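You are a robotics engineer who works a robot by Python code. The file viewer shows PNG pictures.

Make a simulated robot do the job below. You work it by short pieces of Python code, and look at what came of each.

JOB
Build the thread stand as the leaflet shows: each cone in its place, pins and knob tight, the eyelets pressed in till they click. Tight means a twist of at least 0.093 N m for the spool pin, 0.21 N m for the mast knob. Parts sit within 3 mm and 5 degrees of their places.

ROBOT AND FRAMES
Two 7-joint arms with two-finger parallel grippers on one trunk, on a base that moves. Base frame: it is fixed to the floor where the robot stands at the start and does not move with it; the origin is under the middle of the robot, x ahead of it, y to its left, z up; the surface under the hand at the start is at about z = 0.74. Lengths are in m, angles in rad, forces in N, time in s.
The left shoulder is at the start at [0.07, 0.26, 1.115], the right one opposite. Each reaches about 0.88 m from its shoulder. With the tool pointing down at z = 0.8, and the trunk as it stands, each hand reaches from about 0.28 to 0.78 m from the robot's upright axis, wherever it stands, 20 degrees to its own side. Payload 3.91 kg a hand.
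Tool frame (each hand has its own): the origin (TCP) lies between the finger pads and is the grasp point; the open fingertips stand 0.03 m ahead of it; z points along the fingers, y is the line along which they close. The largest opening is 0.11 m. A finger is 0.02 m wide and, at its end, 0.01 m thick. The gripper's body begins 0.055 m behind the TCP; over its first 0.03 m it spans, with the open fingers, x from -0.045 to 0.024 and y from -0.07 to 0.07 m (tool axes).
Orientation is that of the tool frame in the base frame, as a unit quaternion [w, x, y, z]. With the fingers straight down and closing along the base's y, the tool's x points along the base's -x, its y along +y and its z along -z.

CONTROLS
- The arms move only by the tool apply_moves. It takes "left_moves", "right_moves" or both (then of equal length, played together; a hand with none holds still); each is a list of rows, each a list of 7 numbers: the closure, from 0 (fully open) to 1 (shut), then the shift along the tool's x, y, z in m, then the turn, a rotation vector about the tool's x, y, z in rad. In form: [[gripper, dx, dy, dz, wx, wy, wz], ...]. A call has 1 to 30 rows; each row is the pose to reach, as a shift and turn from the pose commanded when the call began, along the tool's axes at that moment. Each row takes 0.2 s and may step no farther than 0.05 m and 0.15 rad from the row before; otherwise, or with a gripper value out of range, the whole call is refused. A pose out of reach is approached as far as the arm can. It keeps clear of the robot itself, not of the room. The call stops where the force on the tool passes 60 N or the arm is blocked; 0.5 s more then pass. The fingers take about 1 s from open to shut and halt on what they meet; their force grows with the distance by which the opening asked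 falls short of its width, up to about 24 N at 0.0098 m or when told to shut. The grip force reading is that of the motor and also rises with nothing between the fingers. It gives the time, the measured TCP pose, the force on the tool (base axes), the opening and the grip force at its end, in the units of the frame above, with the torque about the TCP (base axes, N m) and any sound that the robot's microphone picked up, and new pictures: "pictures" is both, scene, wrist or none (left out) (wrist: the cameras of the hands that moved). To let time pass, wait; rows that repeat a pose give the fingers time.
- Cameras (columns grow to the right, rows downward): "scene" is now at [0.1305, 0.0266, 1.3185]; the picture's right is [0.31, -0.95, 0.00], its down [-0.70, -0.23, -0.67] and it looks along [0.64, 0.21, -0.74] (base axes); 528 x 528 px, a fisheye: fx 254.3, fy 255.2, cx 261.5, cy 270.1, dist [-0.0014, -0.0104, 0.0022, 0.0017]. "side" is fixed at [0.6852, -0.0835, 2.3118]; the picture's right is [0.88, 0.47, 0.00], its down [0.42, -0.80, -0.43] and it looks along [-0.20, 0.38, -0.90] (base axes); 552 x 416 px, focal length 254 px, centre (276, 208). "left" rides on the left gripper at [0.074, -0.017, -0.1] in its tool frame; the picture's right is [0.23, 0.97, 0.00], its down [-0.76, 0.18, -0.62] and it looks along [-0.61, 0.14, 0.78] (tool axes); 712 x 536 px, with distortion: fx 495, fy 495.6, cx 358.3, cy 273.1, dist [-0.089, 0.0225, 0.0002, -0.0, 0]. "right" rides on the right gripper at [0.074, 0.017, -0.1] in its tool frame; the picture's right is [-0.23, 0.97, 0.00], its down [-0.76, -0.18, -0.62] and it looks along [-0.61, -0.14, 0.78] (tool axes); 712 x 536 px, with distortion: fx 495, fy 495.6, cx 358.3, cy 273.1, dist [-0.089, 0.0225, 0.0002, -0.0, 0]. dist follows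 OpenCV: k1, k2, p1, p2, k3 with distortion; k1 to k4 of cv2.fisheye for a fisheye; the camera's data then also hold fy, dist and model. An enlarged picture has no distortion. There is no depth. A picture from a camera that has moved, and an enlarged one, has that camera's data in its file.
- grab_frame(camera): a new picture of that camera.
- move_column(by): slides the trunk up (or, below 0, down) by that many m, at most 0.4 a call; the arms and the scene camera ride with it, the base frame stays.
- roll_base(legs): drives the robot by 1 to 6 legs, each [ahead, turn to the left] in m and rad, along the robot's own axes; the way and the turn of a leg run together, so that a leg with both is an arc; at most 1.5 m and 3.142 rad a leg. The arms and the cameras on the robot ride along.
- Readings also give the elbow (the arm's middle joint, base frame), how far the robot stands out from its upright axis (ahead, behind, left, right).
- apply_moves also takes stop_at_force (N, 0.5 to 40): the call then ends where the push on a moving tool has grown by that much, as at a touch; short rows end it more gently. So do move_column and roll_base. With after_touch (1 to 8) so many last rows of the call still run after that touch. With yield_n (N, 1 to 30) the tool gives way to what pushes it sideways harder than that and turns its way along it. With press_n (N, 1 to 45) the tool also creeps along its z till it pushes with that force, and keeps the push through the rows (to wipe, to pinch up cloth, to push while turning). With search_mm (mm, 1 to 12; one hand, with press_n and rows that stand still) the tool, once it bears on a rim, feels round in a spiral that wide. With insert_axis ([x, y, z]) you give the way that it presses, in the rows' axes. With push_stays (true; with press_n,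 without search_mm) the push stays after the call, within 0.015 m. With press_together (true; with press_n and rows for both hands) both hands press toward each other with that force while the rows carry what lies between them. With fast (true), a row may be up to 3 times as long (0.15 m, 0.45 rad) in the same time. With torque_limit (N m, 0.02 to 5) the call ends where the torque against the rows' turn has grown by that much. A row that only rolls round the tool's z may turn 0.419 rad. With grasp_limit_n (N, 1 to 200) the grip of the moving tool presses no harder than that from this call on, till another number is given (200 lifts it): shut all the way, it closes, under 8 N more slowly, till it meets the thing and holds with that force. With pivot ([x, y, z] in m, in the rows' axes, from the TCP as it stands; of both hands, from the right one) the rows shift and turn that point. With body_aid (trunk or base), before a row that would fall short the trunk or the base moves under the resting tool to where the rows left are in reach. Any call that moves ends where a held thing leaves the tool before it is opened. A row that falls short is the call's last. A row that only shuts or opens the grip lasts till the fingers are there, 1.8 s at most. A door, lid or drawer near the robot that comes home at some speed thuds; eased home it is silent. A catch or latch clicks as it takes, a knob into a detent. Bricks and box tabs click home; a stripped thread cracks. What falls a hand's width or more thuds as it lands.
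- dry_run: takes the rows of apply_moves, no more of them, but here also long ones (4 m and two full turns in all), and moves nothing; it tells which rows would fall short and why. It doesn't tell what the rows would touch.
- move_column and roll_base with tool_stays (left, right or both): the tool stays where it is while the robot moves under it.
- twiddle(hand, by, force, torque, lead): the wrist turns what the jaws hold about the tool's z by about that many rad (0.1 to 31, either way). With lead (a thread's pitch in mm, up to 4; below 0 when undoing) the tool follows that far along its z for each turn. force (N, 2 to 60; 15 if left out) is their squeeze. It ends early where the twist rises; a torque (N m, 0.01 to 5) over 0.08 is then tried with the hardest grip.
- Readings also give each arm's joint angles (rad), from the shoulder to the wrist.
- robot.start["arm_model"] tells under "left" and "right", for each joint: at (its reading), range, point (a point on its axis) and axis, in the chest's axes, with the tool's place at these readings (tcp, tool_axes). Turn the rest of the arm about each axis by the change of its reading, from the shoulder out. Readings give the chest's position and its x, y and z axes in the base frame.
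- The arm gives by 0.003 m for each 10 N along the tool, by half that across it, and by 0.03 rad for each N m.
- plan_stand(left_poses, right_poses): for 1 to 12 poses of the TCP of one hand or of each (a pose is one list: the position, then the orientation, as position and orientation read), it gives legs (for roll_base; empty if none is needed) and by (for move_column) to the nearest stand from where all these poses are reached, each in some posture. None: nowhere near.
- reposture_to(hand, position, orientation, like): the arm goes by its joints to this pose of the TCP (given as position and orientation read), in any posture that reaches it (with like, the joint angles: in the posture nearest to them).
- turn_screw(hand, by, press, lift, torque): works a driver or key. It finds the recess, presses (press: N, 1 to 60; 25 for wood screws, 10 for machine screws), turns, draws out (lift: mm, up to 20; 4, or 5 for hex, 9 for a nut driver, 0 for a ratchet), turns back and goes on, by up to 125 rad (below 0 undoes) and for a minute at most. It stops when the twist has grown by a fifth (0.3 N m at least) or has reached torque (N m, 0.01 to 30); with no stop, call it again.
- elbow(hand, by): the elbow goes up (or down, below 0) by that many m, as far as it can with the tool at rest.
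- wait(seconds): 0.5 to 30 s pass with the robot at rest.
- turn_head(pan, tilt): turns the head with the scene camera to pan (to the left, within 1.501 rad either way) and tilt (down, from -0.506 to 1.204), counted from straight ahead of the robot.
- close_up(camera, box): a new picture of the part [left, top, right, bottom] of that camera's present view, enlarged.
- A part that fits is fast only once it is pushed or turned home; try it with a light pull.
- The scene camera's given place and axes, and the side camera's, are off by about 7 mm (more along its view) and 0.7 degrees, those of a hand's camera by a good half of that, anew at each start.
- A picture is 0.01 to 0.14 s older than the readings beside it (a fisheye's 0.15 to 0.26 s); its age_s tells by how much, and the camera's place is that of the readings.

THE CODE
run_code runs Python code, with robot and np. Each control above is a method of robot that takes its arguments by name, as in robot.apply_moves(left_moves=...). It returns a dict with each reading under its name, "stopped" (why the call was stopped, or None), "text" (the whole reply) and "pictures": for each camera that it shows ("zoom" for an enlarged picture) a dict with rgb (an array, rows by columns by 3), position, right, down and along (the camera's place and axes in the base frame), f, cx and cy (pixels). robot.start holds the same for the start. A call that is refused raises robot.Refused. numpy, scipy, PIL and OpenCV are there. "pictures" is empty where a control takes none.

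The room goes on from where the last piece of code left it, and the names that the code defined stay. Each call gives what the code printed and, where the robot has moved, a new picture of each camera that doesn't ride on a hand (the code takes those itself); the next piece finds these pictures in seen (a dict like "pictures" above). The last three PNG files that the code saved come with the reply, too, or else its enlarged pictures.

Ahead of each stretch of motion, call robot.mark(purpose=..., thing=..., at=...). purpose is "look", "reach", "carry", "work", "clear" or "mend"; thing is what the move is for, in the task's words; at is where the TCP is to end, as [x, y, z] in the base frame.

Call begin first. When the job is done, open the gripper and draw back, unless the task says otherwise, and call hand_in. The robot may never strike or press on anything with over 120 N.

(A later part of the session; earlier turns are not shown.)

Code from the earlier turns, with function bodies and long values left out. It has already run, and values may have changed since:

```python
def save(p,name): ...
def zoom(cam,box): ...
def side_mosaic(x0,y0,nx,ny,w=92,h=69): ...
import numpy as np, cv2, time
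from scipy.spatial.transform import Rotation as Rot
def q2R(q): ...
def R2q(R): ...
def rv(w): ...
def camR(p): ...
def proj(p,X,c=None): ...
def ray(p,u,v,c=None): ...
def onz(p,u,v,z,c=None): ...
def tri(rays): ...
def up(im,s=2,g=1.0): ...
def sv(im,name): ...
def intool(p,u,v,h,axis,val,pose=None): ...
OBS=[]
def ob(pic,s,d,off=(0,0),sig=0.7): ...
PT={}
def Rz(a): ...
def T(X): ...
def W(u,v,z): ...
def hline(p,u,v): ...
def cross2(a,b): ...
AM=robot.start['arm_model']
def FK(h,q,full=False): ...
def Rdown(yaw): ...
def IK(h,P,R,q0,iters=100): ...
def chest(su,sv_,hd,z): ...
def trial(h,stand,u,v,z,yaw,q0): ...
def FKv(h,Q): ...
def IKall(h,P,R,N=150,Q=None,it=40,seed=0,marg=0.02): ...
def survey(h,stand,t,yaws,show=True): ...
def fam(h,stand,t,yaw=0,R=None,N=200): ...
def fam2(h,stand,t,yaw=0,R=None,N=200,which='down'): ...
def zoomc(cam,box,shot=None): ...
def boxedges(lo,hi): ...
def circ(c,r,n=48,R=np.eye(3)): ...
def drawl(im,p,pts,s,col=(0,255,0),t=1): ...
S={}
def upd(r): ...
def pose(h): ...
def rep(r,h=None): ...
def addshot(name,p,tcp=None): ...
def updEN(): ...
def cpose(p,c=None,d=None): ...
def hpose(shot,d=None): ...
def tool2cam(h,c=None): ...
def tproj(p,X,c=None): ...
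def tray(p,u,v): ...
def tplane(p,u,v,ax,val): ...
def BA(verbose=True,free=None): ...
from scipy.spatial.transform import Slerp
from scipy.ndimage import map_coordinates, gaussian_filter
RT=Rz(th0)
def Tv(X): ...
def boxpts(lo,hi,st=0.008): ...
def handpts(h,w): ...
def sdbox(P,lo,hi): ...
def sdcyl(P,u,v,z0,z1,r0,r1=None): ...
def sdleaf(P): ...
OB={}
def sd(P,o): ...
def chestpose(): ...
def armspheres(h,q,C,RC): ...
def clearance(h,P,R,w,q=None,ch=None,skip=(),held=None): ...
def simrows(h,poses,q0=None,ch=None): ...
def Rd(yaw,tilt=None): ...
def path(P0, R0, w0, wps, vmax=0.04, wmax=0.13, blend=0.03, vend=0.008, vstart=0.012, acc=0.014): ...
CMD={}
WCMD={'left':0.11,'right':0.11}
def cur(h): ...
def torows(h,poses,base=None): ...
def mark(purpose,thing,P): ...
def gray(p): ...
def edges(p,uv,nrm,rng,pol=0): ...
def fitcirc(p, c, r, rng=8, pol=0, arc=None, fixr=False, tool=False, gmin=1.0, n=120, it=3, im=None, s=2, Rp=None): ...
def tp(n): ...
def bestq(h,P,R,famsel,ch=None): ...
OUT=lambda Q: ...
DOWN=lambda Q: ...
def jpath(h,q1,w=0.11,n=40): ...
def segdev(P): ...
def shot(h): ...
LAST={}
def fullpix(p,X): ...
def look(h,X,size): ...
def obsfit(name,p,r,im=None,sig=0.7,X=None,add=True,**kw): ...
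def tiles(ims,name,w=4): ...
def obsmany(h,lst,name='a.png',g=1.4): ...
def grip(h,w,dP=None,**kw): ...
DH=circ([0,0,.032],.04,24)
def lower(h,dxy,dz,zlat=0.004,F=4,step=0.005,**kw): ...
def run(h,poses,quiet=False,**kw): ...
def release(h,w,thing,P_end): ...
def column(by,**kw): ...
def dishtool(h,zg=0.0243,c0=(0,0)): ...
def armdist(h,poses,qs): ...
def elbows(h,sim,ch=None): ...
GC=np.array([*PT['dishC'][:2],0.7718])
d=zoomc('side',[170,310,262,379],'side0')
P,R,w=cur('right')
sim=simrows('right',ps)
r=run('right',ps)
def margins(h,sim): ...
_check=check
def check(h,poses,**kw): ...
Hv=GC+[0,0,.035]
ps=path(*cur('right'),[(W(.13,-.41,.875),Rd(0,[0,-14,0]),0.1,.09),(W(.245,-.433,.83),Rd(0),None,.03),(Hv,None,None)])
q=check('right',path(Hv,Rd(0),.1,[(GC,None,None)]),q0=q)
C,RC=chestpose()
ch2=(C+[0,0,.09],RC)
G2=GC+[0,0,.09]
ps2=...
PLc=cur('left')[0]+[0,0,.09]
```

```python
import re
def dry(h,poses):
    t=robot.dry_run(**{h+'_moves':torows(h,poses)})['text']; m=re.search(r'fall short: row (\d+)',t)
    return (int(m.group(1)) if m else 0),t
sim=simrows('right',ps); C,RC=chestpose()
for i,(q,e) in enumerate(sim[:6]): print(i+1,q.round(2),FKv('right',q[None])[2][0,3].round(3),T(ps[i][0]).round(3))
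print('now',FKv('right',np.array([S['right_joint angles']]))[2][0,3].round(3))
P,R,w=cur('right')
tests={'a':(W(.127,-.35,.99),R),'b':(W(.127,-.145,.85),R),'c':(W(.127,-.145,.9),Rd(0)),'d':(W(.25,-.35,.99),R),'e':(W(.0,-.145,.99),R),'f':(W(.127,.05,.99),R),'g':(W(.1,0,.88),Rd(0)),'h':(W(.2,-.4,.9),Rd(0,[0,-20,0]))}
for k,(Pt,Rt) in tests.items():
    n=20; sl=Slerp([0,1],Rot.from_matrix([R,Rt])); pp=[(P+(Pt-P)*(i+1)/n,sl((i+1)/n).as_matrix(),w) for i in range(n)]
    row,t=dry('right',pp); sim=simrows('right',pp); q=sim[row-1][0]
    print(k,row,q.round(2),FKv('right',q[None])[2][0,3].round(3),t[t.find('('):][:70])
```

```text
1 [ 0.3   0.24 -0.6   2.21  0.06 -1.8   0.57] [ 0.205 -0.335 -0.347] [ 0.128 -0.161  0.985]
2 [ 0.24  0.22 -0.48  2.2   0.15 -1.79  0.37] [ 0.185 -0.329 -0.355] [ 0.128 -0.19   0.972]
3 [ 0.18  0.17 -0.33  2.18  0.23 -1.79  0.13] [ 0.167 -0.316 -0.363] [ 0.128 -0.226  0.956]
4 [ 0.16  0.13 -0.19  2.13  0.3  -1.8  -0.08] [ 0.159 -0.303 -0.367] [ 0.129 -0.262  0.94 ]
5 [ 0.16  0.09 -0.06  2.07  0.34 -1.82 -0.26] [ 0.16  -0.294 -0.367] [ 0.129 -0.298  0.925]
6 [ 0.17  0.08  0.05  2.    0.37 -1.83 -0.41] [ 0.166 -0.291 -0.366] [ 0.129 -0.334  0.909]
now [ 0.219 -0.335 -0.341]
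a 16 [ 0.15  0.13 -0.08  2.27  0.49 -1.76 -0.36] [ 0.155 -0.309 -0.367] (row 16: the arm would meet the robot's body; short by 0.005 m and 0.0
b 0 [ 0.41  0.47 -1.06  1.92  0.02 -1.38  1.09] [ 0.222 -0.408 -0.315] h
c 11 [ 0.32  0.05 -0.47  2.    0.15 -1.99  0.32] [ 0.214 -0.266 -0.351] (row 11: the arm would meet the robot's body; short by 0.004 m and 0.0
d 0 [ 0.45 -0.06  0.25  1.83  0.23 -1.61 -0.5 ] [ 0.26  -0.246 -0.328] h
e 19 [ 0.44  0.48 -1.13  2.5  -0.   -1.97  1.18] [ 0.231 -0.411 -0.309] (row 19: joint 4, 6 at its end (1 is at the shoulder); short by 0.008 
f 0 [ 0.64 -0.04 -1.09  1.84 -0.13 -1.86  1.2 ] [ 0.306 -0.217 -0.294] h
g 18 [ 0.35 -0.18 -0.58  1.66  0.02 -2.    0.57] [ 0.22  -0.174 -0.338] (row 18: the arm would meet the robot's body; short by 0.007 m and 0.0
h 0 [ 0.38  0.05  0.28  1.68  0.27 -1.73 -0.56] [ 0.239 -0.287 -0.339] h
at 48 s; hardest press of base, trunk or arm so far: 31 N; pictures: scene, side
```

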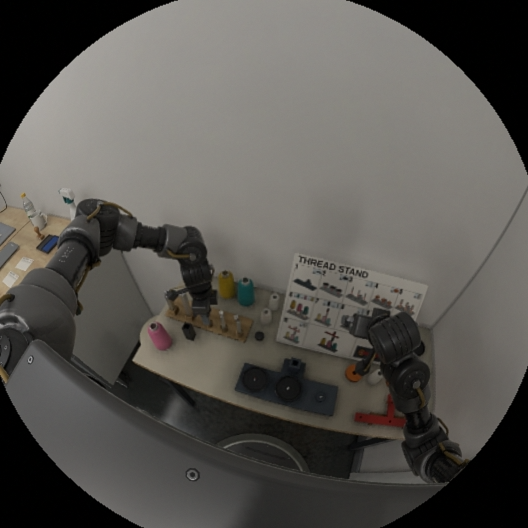

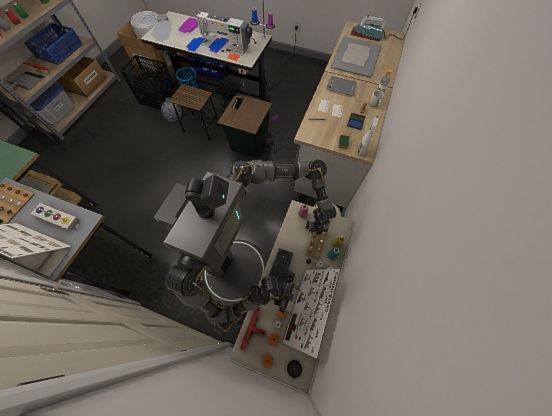

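```python
rng_=np.random.default_rng(1); BS=[]; FS=[]; t0=time.time()
qn=np.array(S['right_joint angles'],float); rg=np.array(AM['right']['range'])
for it in range(60):
    qt=np.array([rng_.uniform(-.2,.7),rng_.uniform(-.38,.1),rng_.uniform(-1.0,.3),rng_.uniform(1.2,2.1),rng_.uniform(-.5,.5),rng_.uniform(-1.7,-1.2),rng_.uniform(-.8,.8)])
    Q=np.linspace(qn,qt,31)[1:]; p,r_,_,_=FKv('right',Q); pp=[(C+RC@p[i],RC@r_[i],.11) for i in range(30)]
    sim=simrows('right',pp); row,t=dry('right',pp); Qs=np.array([q for q,e in sim]); m=np.minimum(Qs-rg[:,0],rg[:,1]-Qs).min(1)
    n=row if row else 30
    if m[:n].min()<.06: continue
    if row and 'body' in t: BS.append(Qs[row-1]); FS+=list(Qs[:row-1])
    elif not row: FS+=list(Qs)
BS=np.array(BS); FS=np.array(FS); print(time.time()-t0,len(BS),len(FS))
im=np.full((600,1000,3),255,np.uint8)
for Q,col in [(FS,(0,160,0)),(BS,(255,0,0))]:
    for q in Q: cv2.circle(im,(int((q[0]+.3)*900),int((.35-q[1])*800)),2 if col[0]==0 else 4,col,-1)
for a in np.arange(-.2,.8,.1): cv2.line(im,(int((a+.3)*900),0),(int((a+.3)*900),600),(200,200,200)); cv2.putText(im,'%.1f'%a,(int((a+.3)*900),12),0,.4,(0,0,0))
for a in np.arange(-.3,.4,.1): cv2.line(im,(0,int((.35-a)*800)),(1000,int((.35-a)*800)),(200,200,200)); cv2.putText(im,'%.1f'%a,(0,int((.35-a)*800)),0,.4,(0,0,0))
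sv(im,'a.png'); print(BS[np.argsort(BS[:,0])].round(2))
```

```text
15.158528566360474 12 1641
[[-0.01 -0.16 -0.65  2.13 -0.02 -1.45 -0.14]
 [-0.   -0.15 -0.94  1.51 -0.15 -1.66  0.31]
 [ 0.01 -0.14 -0.68  1.68  0.06 -1.52  0.58]
 [ 0.08 -0.14 -0.85  1.59 -0.15 -1.58  0.31]
 [ 0.1  -0.14 -0.74  1.95 -0.19 -1.49 -0.19]
 [ 0.15 -0.13 -0.82  1.43 -0.03 -1.52  0.55]
 [ 0.28 -0.22 -0.48  2.11 -0.   -1.44 -0.02]
 [ 0.42 -0.25 -0.6   1.71  0.11 -1.64  0.62]
 [ 0.45 -0.22 -0.12  1.99 -0.08 -1.46 -0.43]
 [ 0.51 -0.23 -0.12  1.52  0.09 -1.59  0.24]
 [ 0.53 -0.3  -0.47  1.76 -0.05 -1.6   0.03]
 [ 0.62 -0.29 -0.45  1.41 -0.22 -1.7  -0.22]]
at 48 s; hardest press of base, trunk or arm so far: 31 N; pictures: scene, side, a.png
```

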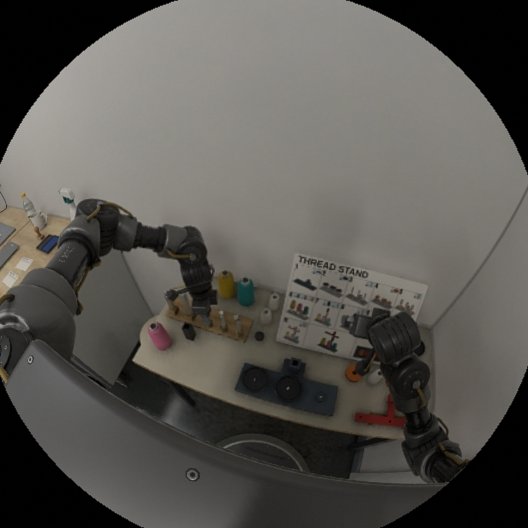

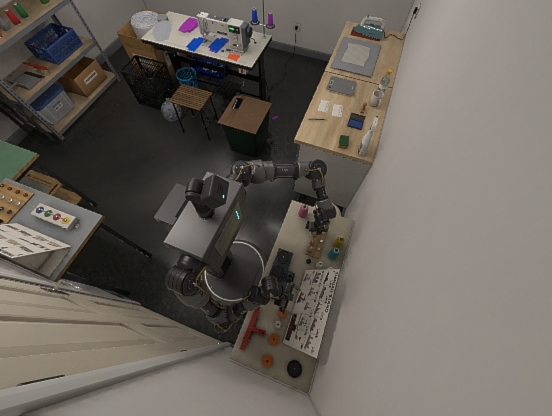

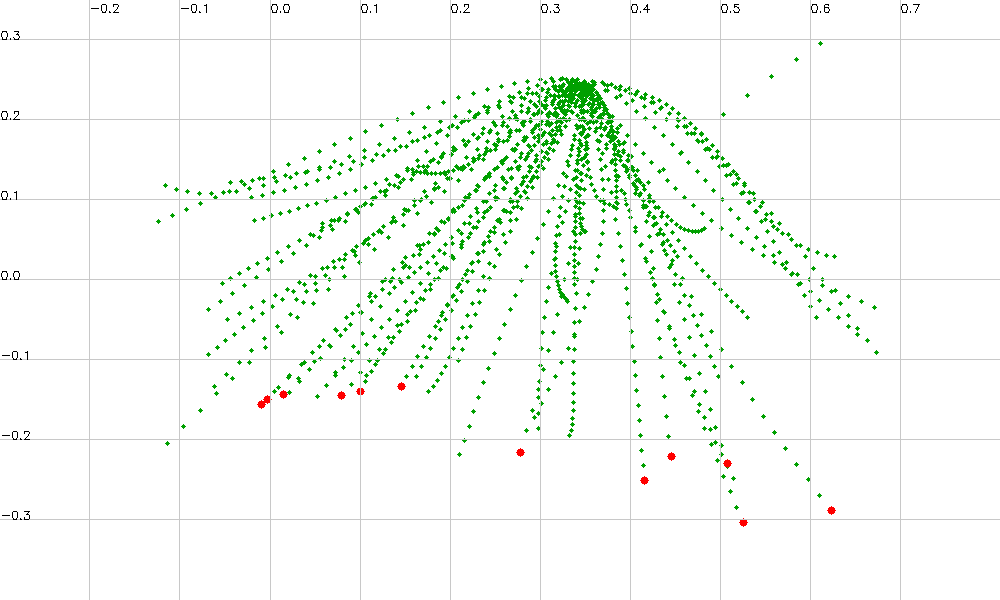

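```python
best=None
ps=path(*cur('right'),[(W(.135,-.27,.91),Rd(0,[0,-32,0]),None,.08),(W(.155,-.425,.85),Rd(0,[0,-17,0]),0.098,.04),(W(.245,-.433,.82),Rd(0),None,.03),(Hv,None,None)])
sim=simrows('right',ps); q=check('right',ps,thr=.025); print(np.array([q for q,e in sim]).round(2))
print(dry('right',ps+[(GC,Rd(0),.1)]))
```

```text
check right 13 rows; ik err max 0.0000 q end [ 0.7   0.16  0.2   0.82  0.22 -1.54 -0.49] | body-leaf 18mm@9, body-rwall 20mm@12, finger-leaf 22mm@9, finger-rwall 24mm@12, arm-rwall 35mm@12
   margins [1.25 0.36 1.95 0.3  1.19 0.23 2.39] elbow v -0.34 -0.25 z 0.93 1.04
[[ 0.3   0.26 -0.61  2.21  0.05 -1.78  0.6 ]
 [ 0.23  0.25 -0.51  2.19  0.12 -1.72  0.44]
 [ 0.15  0.2  -0.37  2.16  0.2  -1.66  0.21]
 [ 0.1   0.11 -0.19  2.11  0.25 -1.62 -0.05]
 [ 0.1   0.01 -0.01  2.05  0.28 -1.62 -0.28]
 [ 0.14 -0.04  0.14  1.97  0.28 -1.64 -0.43]
 [ 0.19 -0.04  0.25  1.88  0.27 -1.67 -0.54]
 [ 0.25 -0.01  0.34  1.77  0.26 -1.68 -0.61]
 [ 0.33  0.05  0.34  1.59  0.25 -1.68 -0.61]
 [ 0.45  0.12  0.27  1.35  0.25 -1.68 -0.55]
 [ 0.57  0.15  0.22  1.12  0.24 -1.65 -0.52]
 [ 0.67  0.16  0.2   0.92  0.23 -1.6  -0.5 ]
 [ 0.7   0.16  0.2   0.82  0.22 -1.54 -0.49]]
(0, 'every row is in reach')
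at 48 s; hardest press of base, trunk or arm so far: 31 N; pictures: scene, side
```

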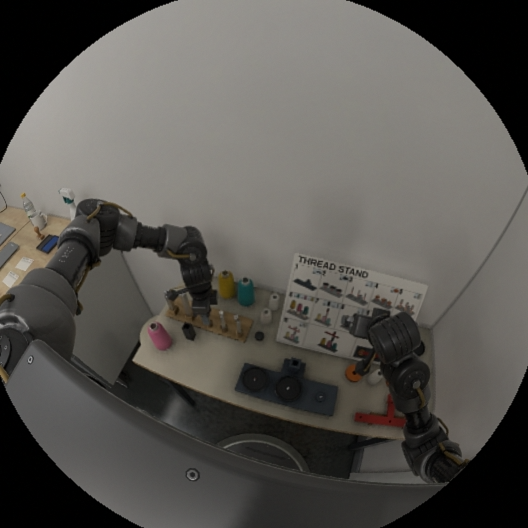

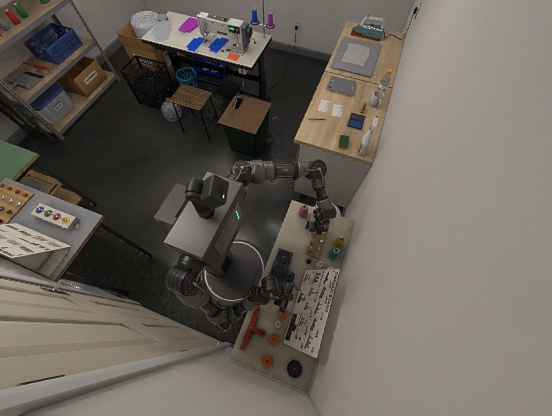

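```python
ps=path(*cur('right'),[(W(.135,-.27,.91),Rd(0,[0,-32,0]),None,.08),(W(.15,-.43,.848),Rd(0,[0,-17,0]),0.098,.04),(W(.245,-.433,.82),Rd(0),None,.03),(Hv,None,None)],vmax=.03,vend=.005)
check('right',ps,thr=.025); d=dry('right',ps); print(d)
if d[0]==0:
    mark('reach','third black dish',GC); r=run('right',ps); print(S['chest position'])
    p=shot('right'); sv(up(p['rgb'],1.5,1.3),'b.png')
    z=look('right',PT['dishC'],0.11); im=up(z['rgb'],2,1.8)
    c,rr,n,e=fitcirc(z,[*PT['dishC'][:2],.7485],.037,pol=1,rng=12,im=im); print(T(c),rr,n,e); sv(im,'a.png')
    Ph,Rh=hpose(LAST['right']); print('tool',Rh.T@(c-Ph),T(Ph))
```

```text
check right 16 rows; ik err max 0.0000 q end [ 0.7   0.16  0.2   0.82  0.22 -1.54 -0.5 ] | body-rwall 20mm@15, body-leaf 21mm@12, finger-rwall 24mm@15, finger-leaf 25mm@12, arm-rwall 35mm@15
   margins [1.24 0.36 1.95 0.3  1.19 0.23 2.36] elbow v -0.34 -0.25 z 0.93 1.04
(0, 'every row is in reach')
t 51.9 stopped: None
  right T [ 0.2517 -0.4345  0.8069] yaw 0.0 zdir [-0.004   0.0003 -1.    ] w 0.0985 gf 0.0 F [0.4, 0.2, 0.4] M [0.01, 0.0, 0.0]
    q [0.703, 0.168, 0.202, 0.819, 0.194, -1.543, -0.473] el [-0.036 -0.336  1.035]
  * right joints allow a turn about the tool's z of : [4.363, -3.84]
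  * hardest press of base, trunk or arm so far : 31 N
  * stops so far : 1
    off cmd mm [-2.4 -1.4  0.1] mrad [0.3 4.  0.7]
[0.2018, 0.1662, 1.3023]
[ 0.2551 -0.4328  0.7485] 0.038285887034858086 57 0.00013319888959695486
tool [-0.0035  0.0013  0.058 ] [ 0.2518 -0.4342  0.8065]
at 52 s; hardest press of base, trunk or arm so far: 31 N; pictures: scene, side, b.png, a.png
```

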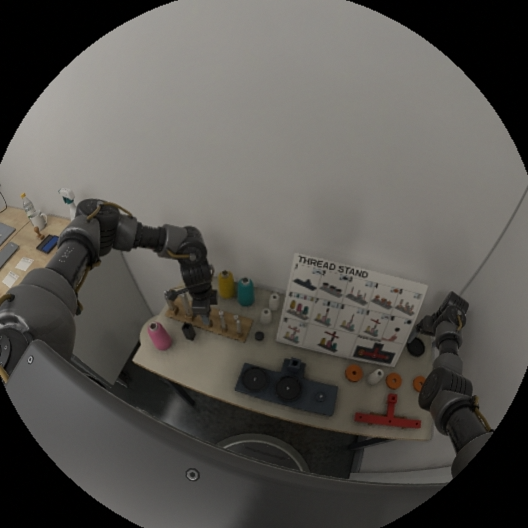

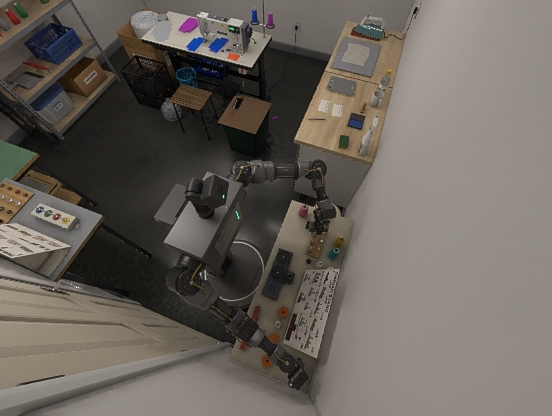

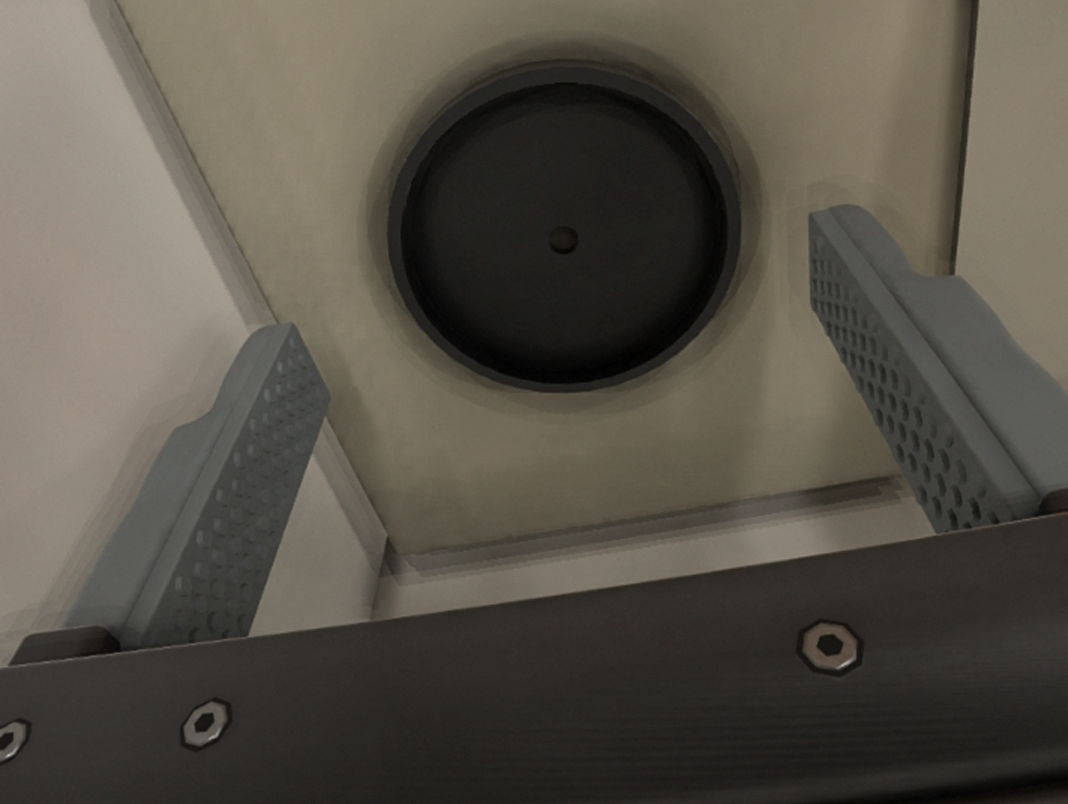

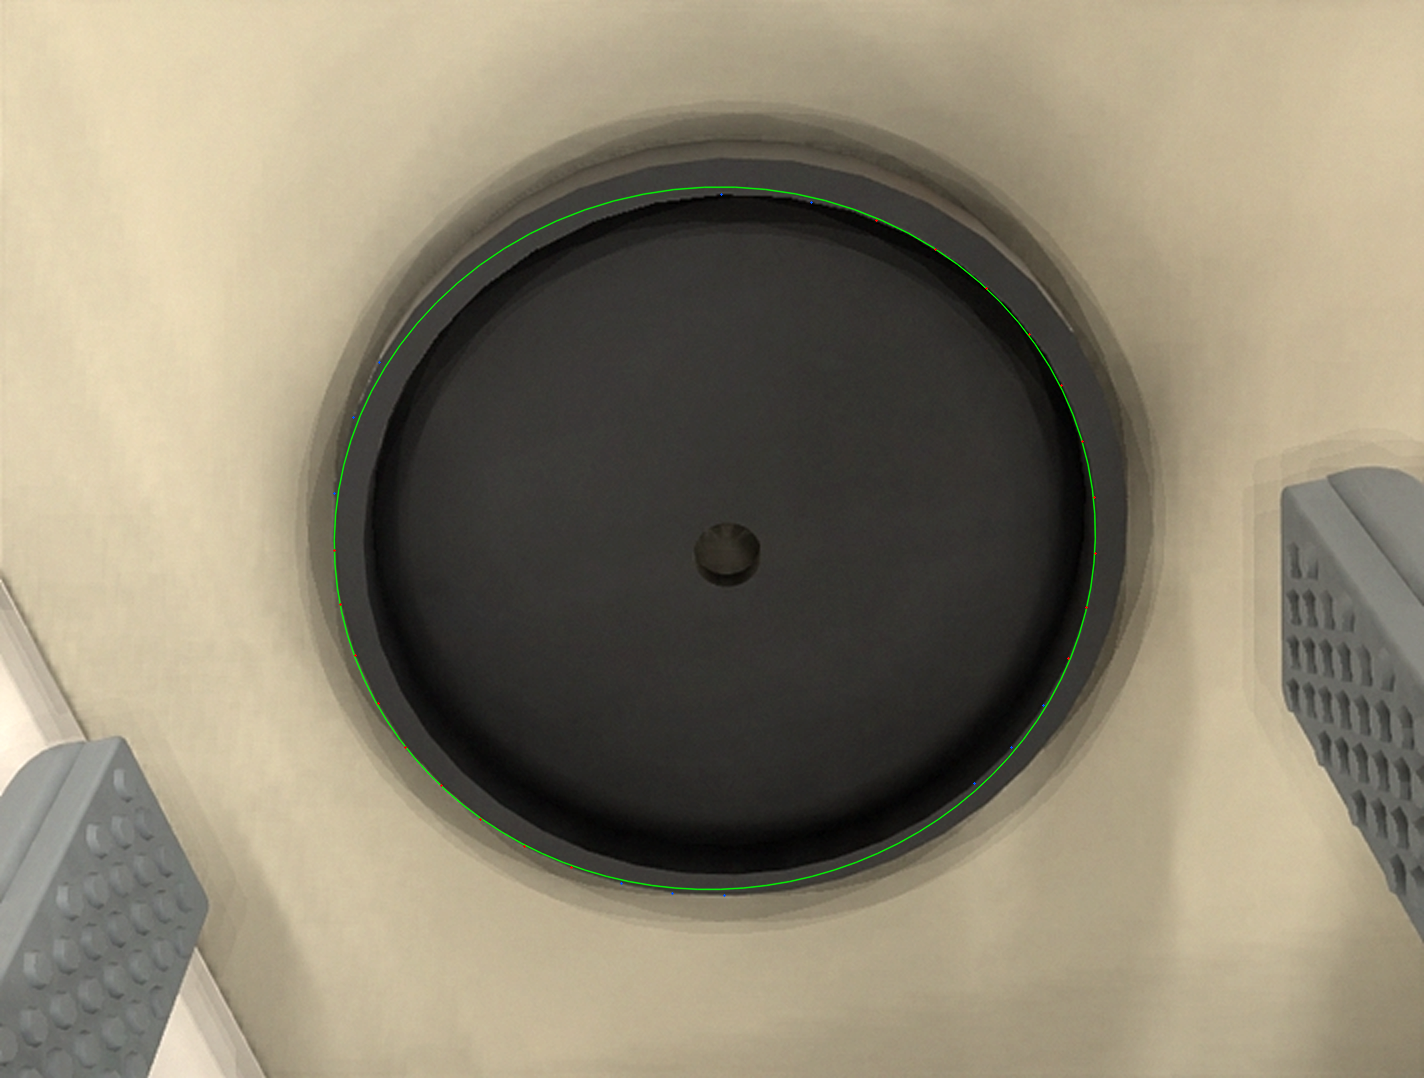

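```python
def findcirc(p,c,r,tool=False,span=0.004,pol=0,arc=None,Rp=None,im=None,s=2,rng=4,fixr=False,stepn=16,gmin=0.5):
    pj=tproj if tool else proj; o=tool2cam(p['cam'])[0] if tool else cpose(p)[0]; c=np.array(c,float); Rq=np.eye(3) if Rp is None else Rp
    dd=Rq.T@(o-c); a0=np.arctan2(dd[1],dd[0]); a=np.linspace(0,2*np.pi,72,endpoint=False) if arc is None else np.concatenate([np.radians(np.linspace(m-hf,m+hf,40)) for m,hf in (arc if isinstance(arc,list) else [arc])])
    D=np.c_[np.cos(a+a0),np.sin(a+a0),0*a]@Rq.T; g=gray(p); e=max(span/stepn,1.5*np.linalg.norm(dd)/p['f'])
    gr=np.linspace(-span,span,2*stepn+1); Cs=c+np.array([[x,y,0] for x in gr for y in gr])@Rq.T
    def samp(rr):
        uv=pj(p,Cs[:,None]+rr*D)-.5; return np.stack([map_coordinates(g[...,k],[uv[...,1],uv[...,0]],order=1,mode='nearest') for k in range(3)],-1)
    d=samp(r+e)-samp(r-e); G=np.linalg.norm(d,axis=2) if pol==0 else pol*d.mean(2)
    sc=(np.sign(G)*np.sqrt(np.minimum(np.abs(G),25))).mean(1); c=Cs[sc.argmax()]
    return fitcirc(p,c,r,rng=rng,pol=pol,arc=arc,tool=tool,im=im,s=s,Rp=Rp,fixr=fixr,gmin=gmin)
im=up(z['rgb'],1,1.8)
c,rr,n,e=findcirc(z,[*PT['dishC'][:2],.7485],.037,pol=1,im=im,s=1); print(T(c),rr,n,e,'tool',Rh.T@(c-Ph))
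uv=proj(z,c-[0,0,.0062]); OBS.append(('dishC',z,uv[0],uv[1],1.5))
cC=c
def pintool(h,ztop=None,Xtop=None):
    Ph,Rh=hpose(LAST[h]); c0=Rh.T@(Xtop-Ph) if ztop is None else np.array([0,0,ztop])
    z=look(h,Ph+Rh@c0,.03); im=up(z['rgb'],1,1.4)
    c,rr,n,e=findcirc(z,c0,.00393,tool=True,span=.003,arc=(180,125),im=im,s=1,rng=6); print('pin top in tool',c,'r %.3f'%(rr*1e3),n); return c,im
shot('left'); cp,im2=pintool('left',Xtop=PT['pin3']); tiles([im,im2],'a.png')
```

```text
[ 0.2547 -0.4312  0.7485] 0.0367983568127879 120 7.236225379967835e-05 tool [-0.0032  0.003   0.058 ]
pin top in tool [ 0.0006 -0.0003 -0.0058] r 3.867 49
at 52 s; hardest press of base, trunk or arm so far: 31 N; pictures: a.png
```

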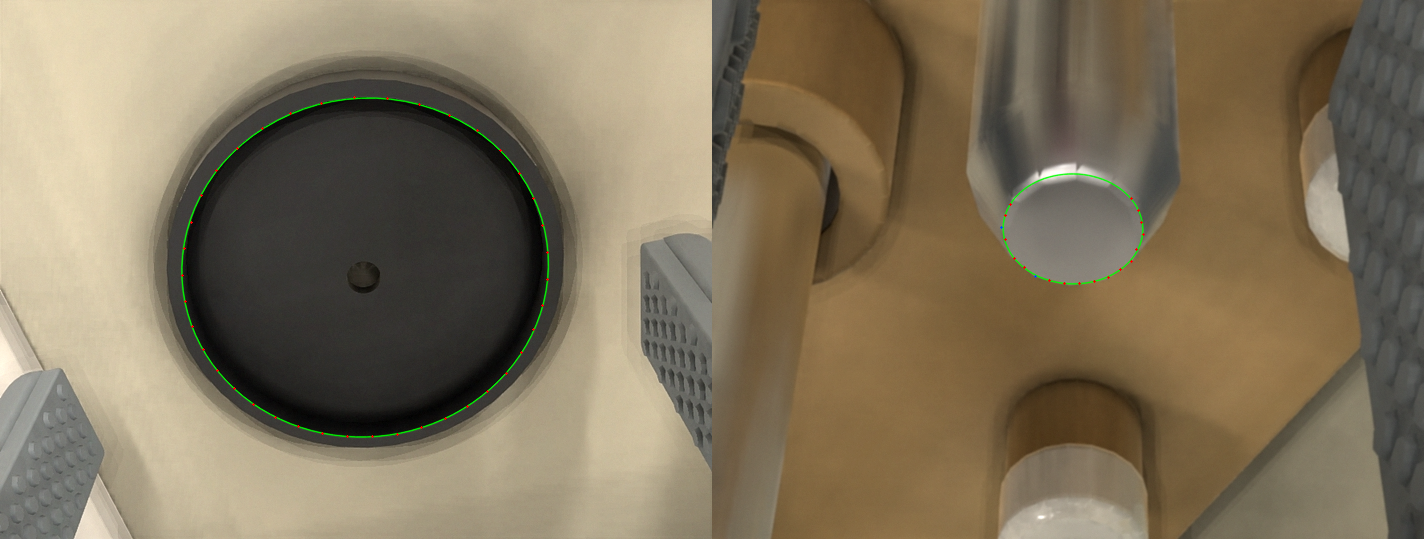

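```python
Pl,Rl=hpose(LAST['left']); print('pin predicted',Rl.T@(PT['pin3']-Pl))
P,R,w=cur('right'); G=P+R@np.array([-.0034,.003,.0345])
ps=path(P,R,w,[(G+[0,0,.015],None,None,.01),(G,None,None)],vmax=.02,vend=.005,vstart=.008); check('right',ps)
r=run('right',ps)
def dishtool(h,zg=0.0243,c0=(0,0)):
    Ph,Rh=hpose(LAST[h]); z=look(h,Ph+Rh@[0,0,zg],0.11); o=tool2cam(h)[0]; im=up(z['rgb'],1,1.6)
    c1,r1,n,e=findcirc(z,[c0[0],c0[1],zg],.037,pol=1,tool=True,im=im,s=1)
    c1=o+(c1-o)*.037/r1; print('dish in tool',c1,n,e); return c1,z,im
shot('right'); c1,z,im=dishtool('right'); sv(im,'a.png')
```

```text
pin predicted [-0.0022  0.0001 -0.0058]
 check right 3 rows; ik err max 0.0000 q end [ 0.75  0.16  0.22  0.62  0.17 -1.38 -0.46] | finger-table 2mm@2, finger-dishC 6mm@2, arm-leaf 36mm@2, arm-rwall 37mm@0
   margins [1.87 0.56 2.35 0.59 1.28 0.52 2.54] elbow v -0.34 -0.33 z 1.04 1.05
t 52.9 stopped: None
  right T [ 0.2571 -0.4297  0.7746] yaw 0.0 zdir [-0.0019  0.0021 -1.    ] w 0.0985 gf 0.0 F [-0.1, 0.4, -0.6] M [-0.01, 0.0, -0.02]
    q [0.75, 0.164, 0.218, 0.625, 0.168, -1.389, -0.454] el [-0.024 -0.335  1.053]
  * right joints allow a turn about the tool's z of : [4.014, -3.491]
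  * hardest press of base, trunk or arm so far : 31 N
  * stops so far : 1
    off cmd mm [-0.5  0.3  2.3] mrad [2.1 1.9 0.7]
dish in tool [ 0.0009 -0.0014  0.0256] 118 8.046866844115585e-05
at 53 s; hardest press of base, trunk or arm so far: 31 N; pictures: scene, side, a.png
```

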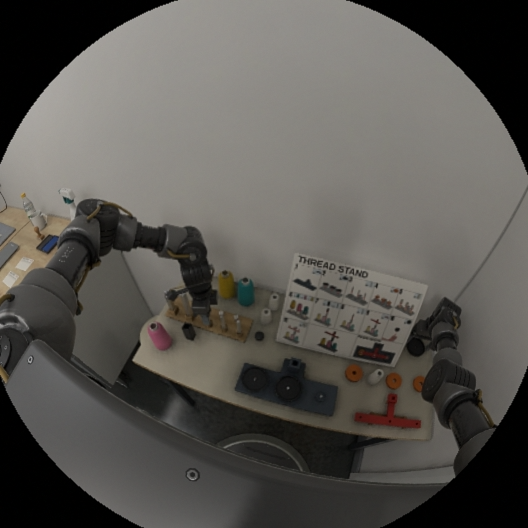

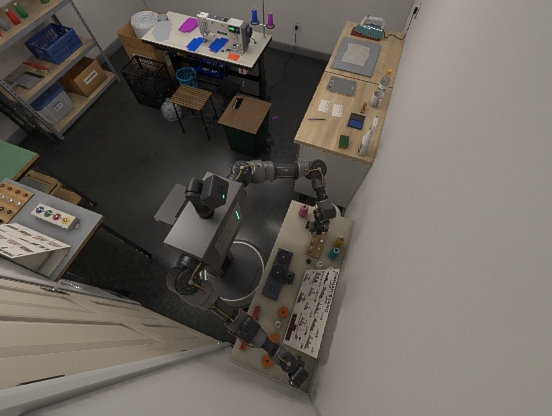

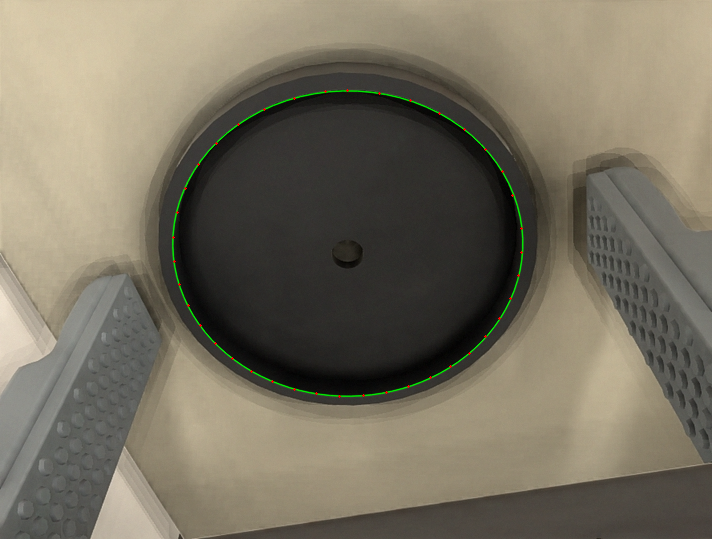

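```python
def run2(pl,pr,**kw):
    r=upd(robot.apply_moves(left_moves=torows('left',pl),right_moves=torows('right',pr),**kw))
    for h,p in (('left',pl),('right',pr)): WCMD[h]=p[-1][2]; CMD[h]=None if r['stopped'] else p[-1][:2]
    rep(r); return r
P,R,w=cur('right'); Pl,Rl,_=cur('left')
r=run2([(Pl+Rl@[.0005,0,0],Rl,0.0)]*4,[(P-[0,0,.0012],R,.092),(P-[0,0,.0012],R,.066),(P-[0,0,.0012],R,.066),(P-[0,0,.0012],R,.066)])
shot('right'); c1,z,im=dishtool('right')
shot('left'); cp,im2=pintool('left',Xtop=PT['pin3']); tiles([im,im2],'a.png')
```

```text
t 54.2 stopped: None
  left T [0.1381 0.3101 0.8265] yaw -70.0 zdir [-0.0028 -0.0003 -1.    ] w 0.0113 gf 24.0 F [0.4, 1.1, -0.3] M [0.01, 0.03, 0.0]
    q [1.363, 0.66, -2.016, 1.555, -0.997, -0.152, 1.251] el [0.02  0.46  1.223]
  right T [ 0.2567 -0.43    0.7727] yaw 0.0 zdir [-0.002   0.0001 -1.    ] w 0.0775 gf 24.2 F [-0.6, -0.2, -0.2] M [-0.02, 0.02, -0.02]
    q [0.75, 0.166, 0.22, 0.618, 0.166, -1.384, -0.452] el [-0.025 -0.338  1.051]
  * left joints allow a turn about the tool's z of : [4.363, -1.92]
  * right joints allow a turn about the tool's z of : [4.014, -3.491]
  * hardest press of base, trunk or arm so far : 31 N
  * stops so far : 1
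dish in tool [ 0.001  -0.0003  0.024 ] 113 8.146497989532586e-05
pin top in tool [ 0.0006 -0.0001 -0.006 ] r 3.867 45
at 54 s; hardest press of base, trunk or arm so far: 31 N; pictures: scene, side, a.png
```

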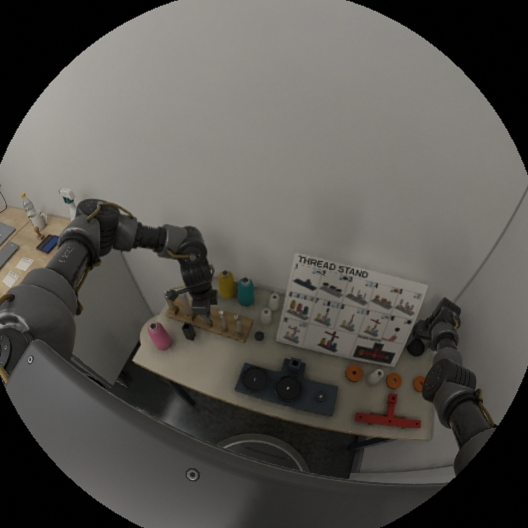

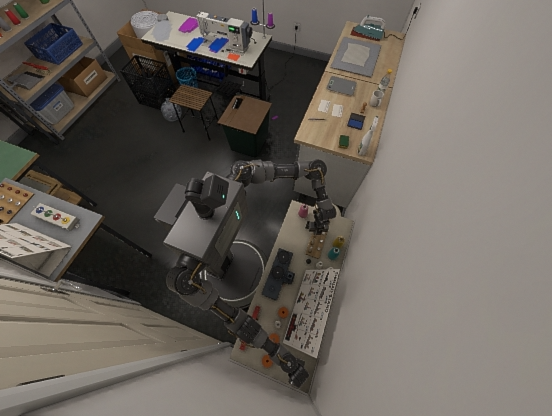

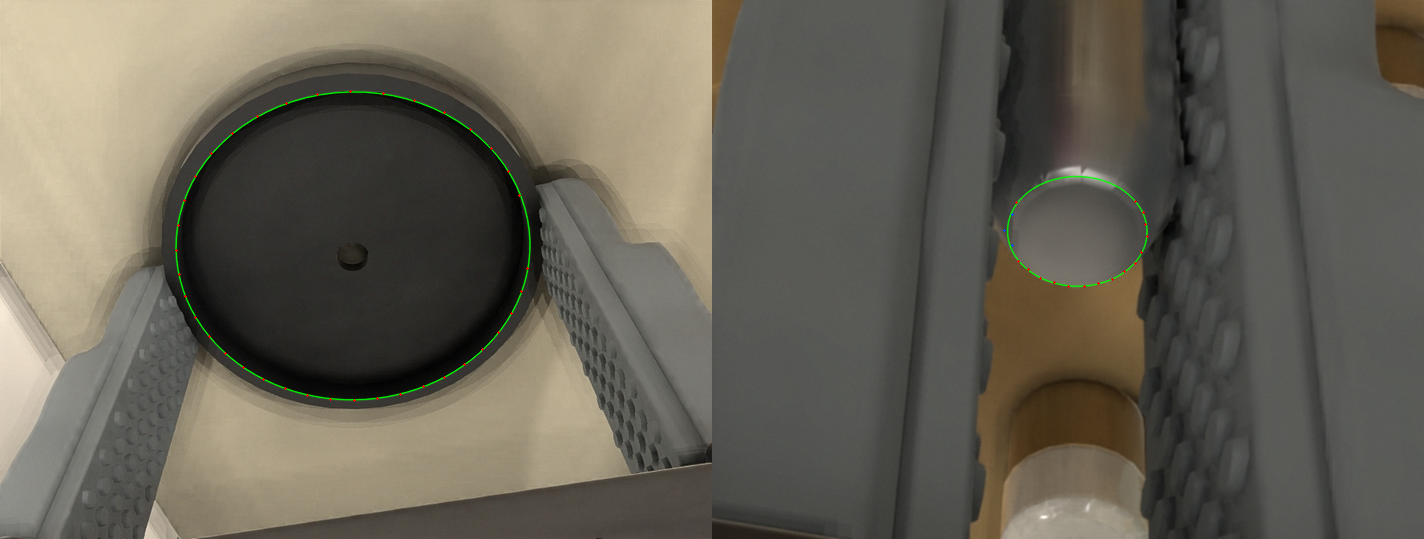

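```python
del OB['dishC']; del OB['pin3']
R1=Rd(20); H=PT['studR'].copy(); H[2]=0.8095; H[:2]-=(R1@c1)[:2]
mark('carry','third black dish',H-[0,0,.016])
r=column(0.09); rep(r)
ps=path(*cur('right'),[(W(.125,-.428,.855),Rd(0),None,.05),(W(.0,-.27,.84),None,None,.07),(H+[0,0,.02],R1,None,.03),(H,None,None)],vend=.005,vmax=.035)
q=check('right',ps,held=DH,thr=.03); print(np.array([q for q,e in simrows('right',ps)]).round(2)); d=dry('right',ps+[(H-[0,0,.016],R1,.066)]); print(d)
```

```text
column None [0.2021, 0.1646, 1.3919]
t 55.9 stopped: None
  left T [0.1381 0.3092 0.9178] yaw -70.0 zdir [-0.0044  0.0009 -1.    ] w 0.0113 gf 24.0 F [0.0, -0.2, -0.6] M [0.03, 0.02, 0.01]
    q [1.367, 0.661, -2.021, 1.559, -0.993, -0.152, 1.255] el [0.02  0.461 1.314]
  right T [ 0.257  -0.4306  0.8624] yaw 0.0 zdir [-0.002   0.0001 -1.    ] w 0.0775 gf 23.5 F [0.0, -0.6, -0.1] M [0.02, 0.02, -0.03]
    q [0.752, 0.162, 0.222, 0.616, 0.183, -1.381, -0.468] el [-0.024 -0.335  1.138]
  * hardest press of base, trunk or arm so far : 31 N
  * stops so far : 1
 check right 17 rows; ik err max 0.0000 q end [ 0.01  0.01 -0.59  1.62  0.25 -1.63 -0.02] | finger-dishM 18mm@16, body-leaf 18mm@1, held-dishM 21mm@16, body-rwall 23mm@0, held-plate 23mm@16, finger-plate 25mm@16, held-studR 27mm@13, finger-studR 29mm@13, arm-rwall 38mm@0
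   margins [1.06 0.41 1.97 0.69 1.2  0.27 2.46] elbow v -0.33 -0.25 z 1.01 1.12
[[ 0.66  0.15  0.23  0.79  0.2  -1.46 -0.49]
 [ 0.54  0.14  0.23  0.99  0.22 -1.55 -0.51]
 [ 0.43  0.13  0.25  1.17  0.24 -1.62 -0.53]
 [ 0.33  0.11  0.25  1.32  0.25 -1.67 -0.54]
 [ 0.24  0.09  0.23  1.45  0.25 -1.7  -0.54]
 [ 0.16  0.07  0.19  1.55  0.26 -1.73 -0.52]
 [ 0.09  0.06  0.13  1.63  0.26 -1.74 -0.5 ]
 [ 0.03  0.05  0.07  1.71  0.26 -1.74 -0.46]
 [-0.03  0.04 -0.01  1.77  0.27 -1.74 -0.42]
 [-0.07  0.05 -0.11  1.81  0.26 -1.73 -0.35]
 [-0.09  0.06 -0.21  1.82  0.26 -1.72 -0.28]
 [-0.08  0.07 -0.32  1.81  0.26 -1.72 -0.2 ]
 [-0.05  0.06 -0.42  1.78  0.25 -1.71 -0.13]
 [-0.02  0.05 -0.51  1.74  0.25 -1.7  -0.07]
 [ 0.    0.03 -0.57  1.7   0.25 -1.69 -0.03]
 [ 0.01  0.02 -0.59  1.65  0.25 -1.66 -0.02]
 [ 0.01  0.01 -0.59  1.62  0.25 -1.63 -0.02]]
(0, 'every row is in reach')
at 56 s; hardest press of base, trunk or arm so far: 31 N; pictures: scene, side
```

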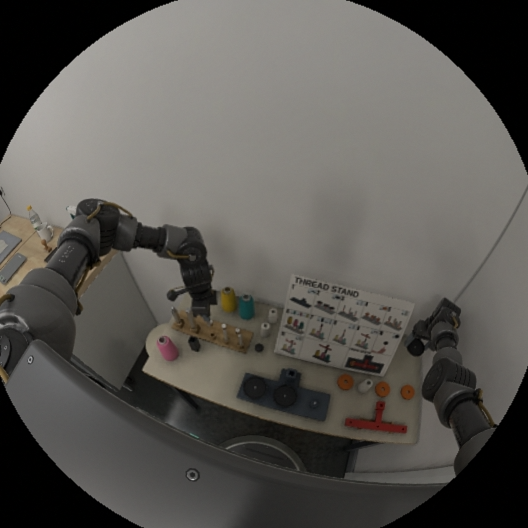

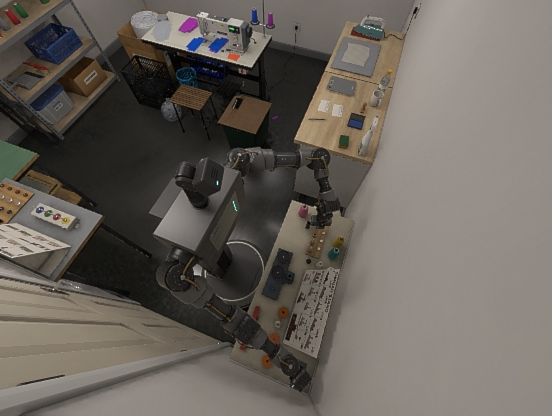

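```python
R1=Rd(45); H=PT['studR'].copy(); H[2]=0.8095; H[:2]-=(R1@c1)[:2]
ps=path(*cur('right'),[(W(.125,-.428,.855),Rd(0),None,.05),(W(.0,-.27,.84),None,None,.07),(H+[0,0,.02],R1,None,.03),(H,None,None)],vend=.005,vmax=.035)
q=check('right',ps,held=DH,thr=.02); d=dry('right',ps+[(H-[0,0,.016],R1,.066)]); print(d)
if d[0]==0:
    r=run('right',ps)
    p=shot('right'); c1,z,im=dishtool('right',c1[2],c1[:2]); sv(up(p['rgb'],1.5,1.4),'b.png')
    Ph,Rh=hpose(LAST['right']); print('stud in tool',Rh.T@(PT['studR']-Ph))
    zh=look('right',PT['studR'],.02); im2=up(zh['rgb'],1,3); drawl(im2,zh,circ(PT['studR'],.002),1); drawl(im2,zh,circ(PT['studR']-[0,0,.001],.003),1,(255,255,0))
    tiles([im,im2],'a.png')
```

```text
check right 17 rows; ik err max 0.0001 q end [ 0.    0.   -0.54  1.63  0.07 -1.63 -0.34] | body-leaf 18mm@1, arm-rwall 38mm@0
   margins [1.06 0.41 2.03 0.69 1.22 0.27 2.43] elbow v -0.33 -0.25 z 1.01 1.12
(0, 'every row is in reach')
t 59.6 stopped: None
  right T [-0.0006 -0.0994  0.8106] yaw 45.2 zdir [-0.0044  0.0006 -1.    ] w 0.0775 gf 23.8 F [-0.6, 0.5, -0.9] M [-0.01, -0.01, 0.04]
    q [-0.002, 0.002, -0.524, 1.634, 0.03, -1.634, -0.309] el [-0.273 -0.249  1.015]
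  * right joints allow a turn about the tool's z of : [4.363, -3.84]
  * hardest press of base, trunk or arm so far : 31 N
  * stops so far : 1
    off cmd mm [-1.   0.3  1.1] mrad [0.6 4.4 2.9]
dish in tool [ 0.001  -0.0003  0.0239] 105 8.801595270894958e-05
stud in tool [-0.0006 -0.0016  0.0376]
at 60 s; hardest press of base, trunk or arm so far: 31 N; pictures: scene, side, b.png, a.png
```

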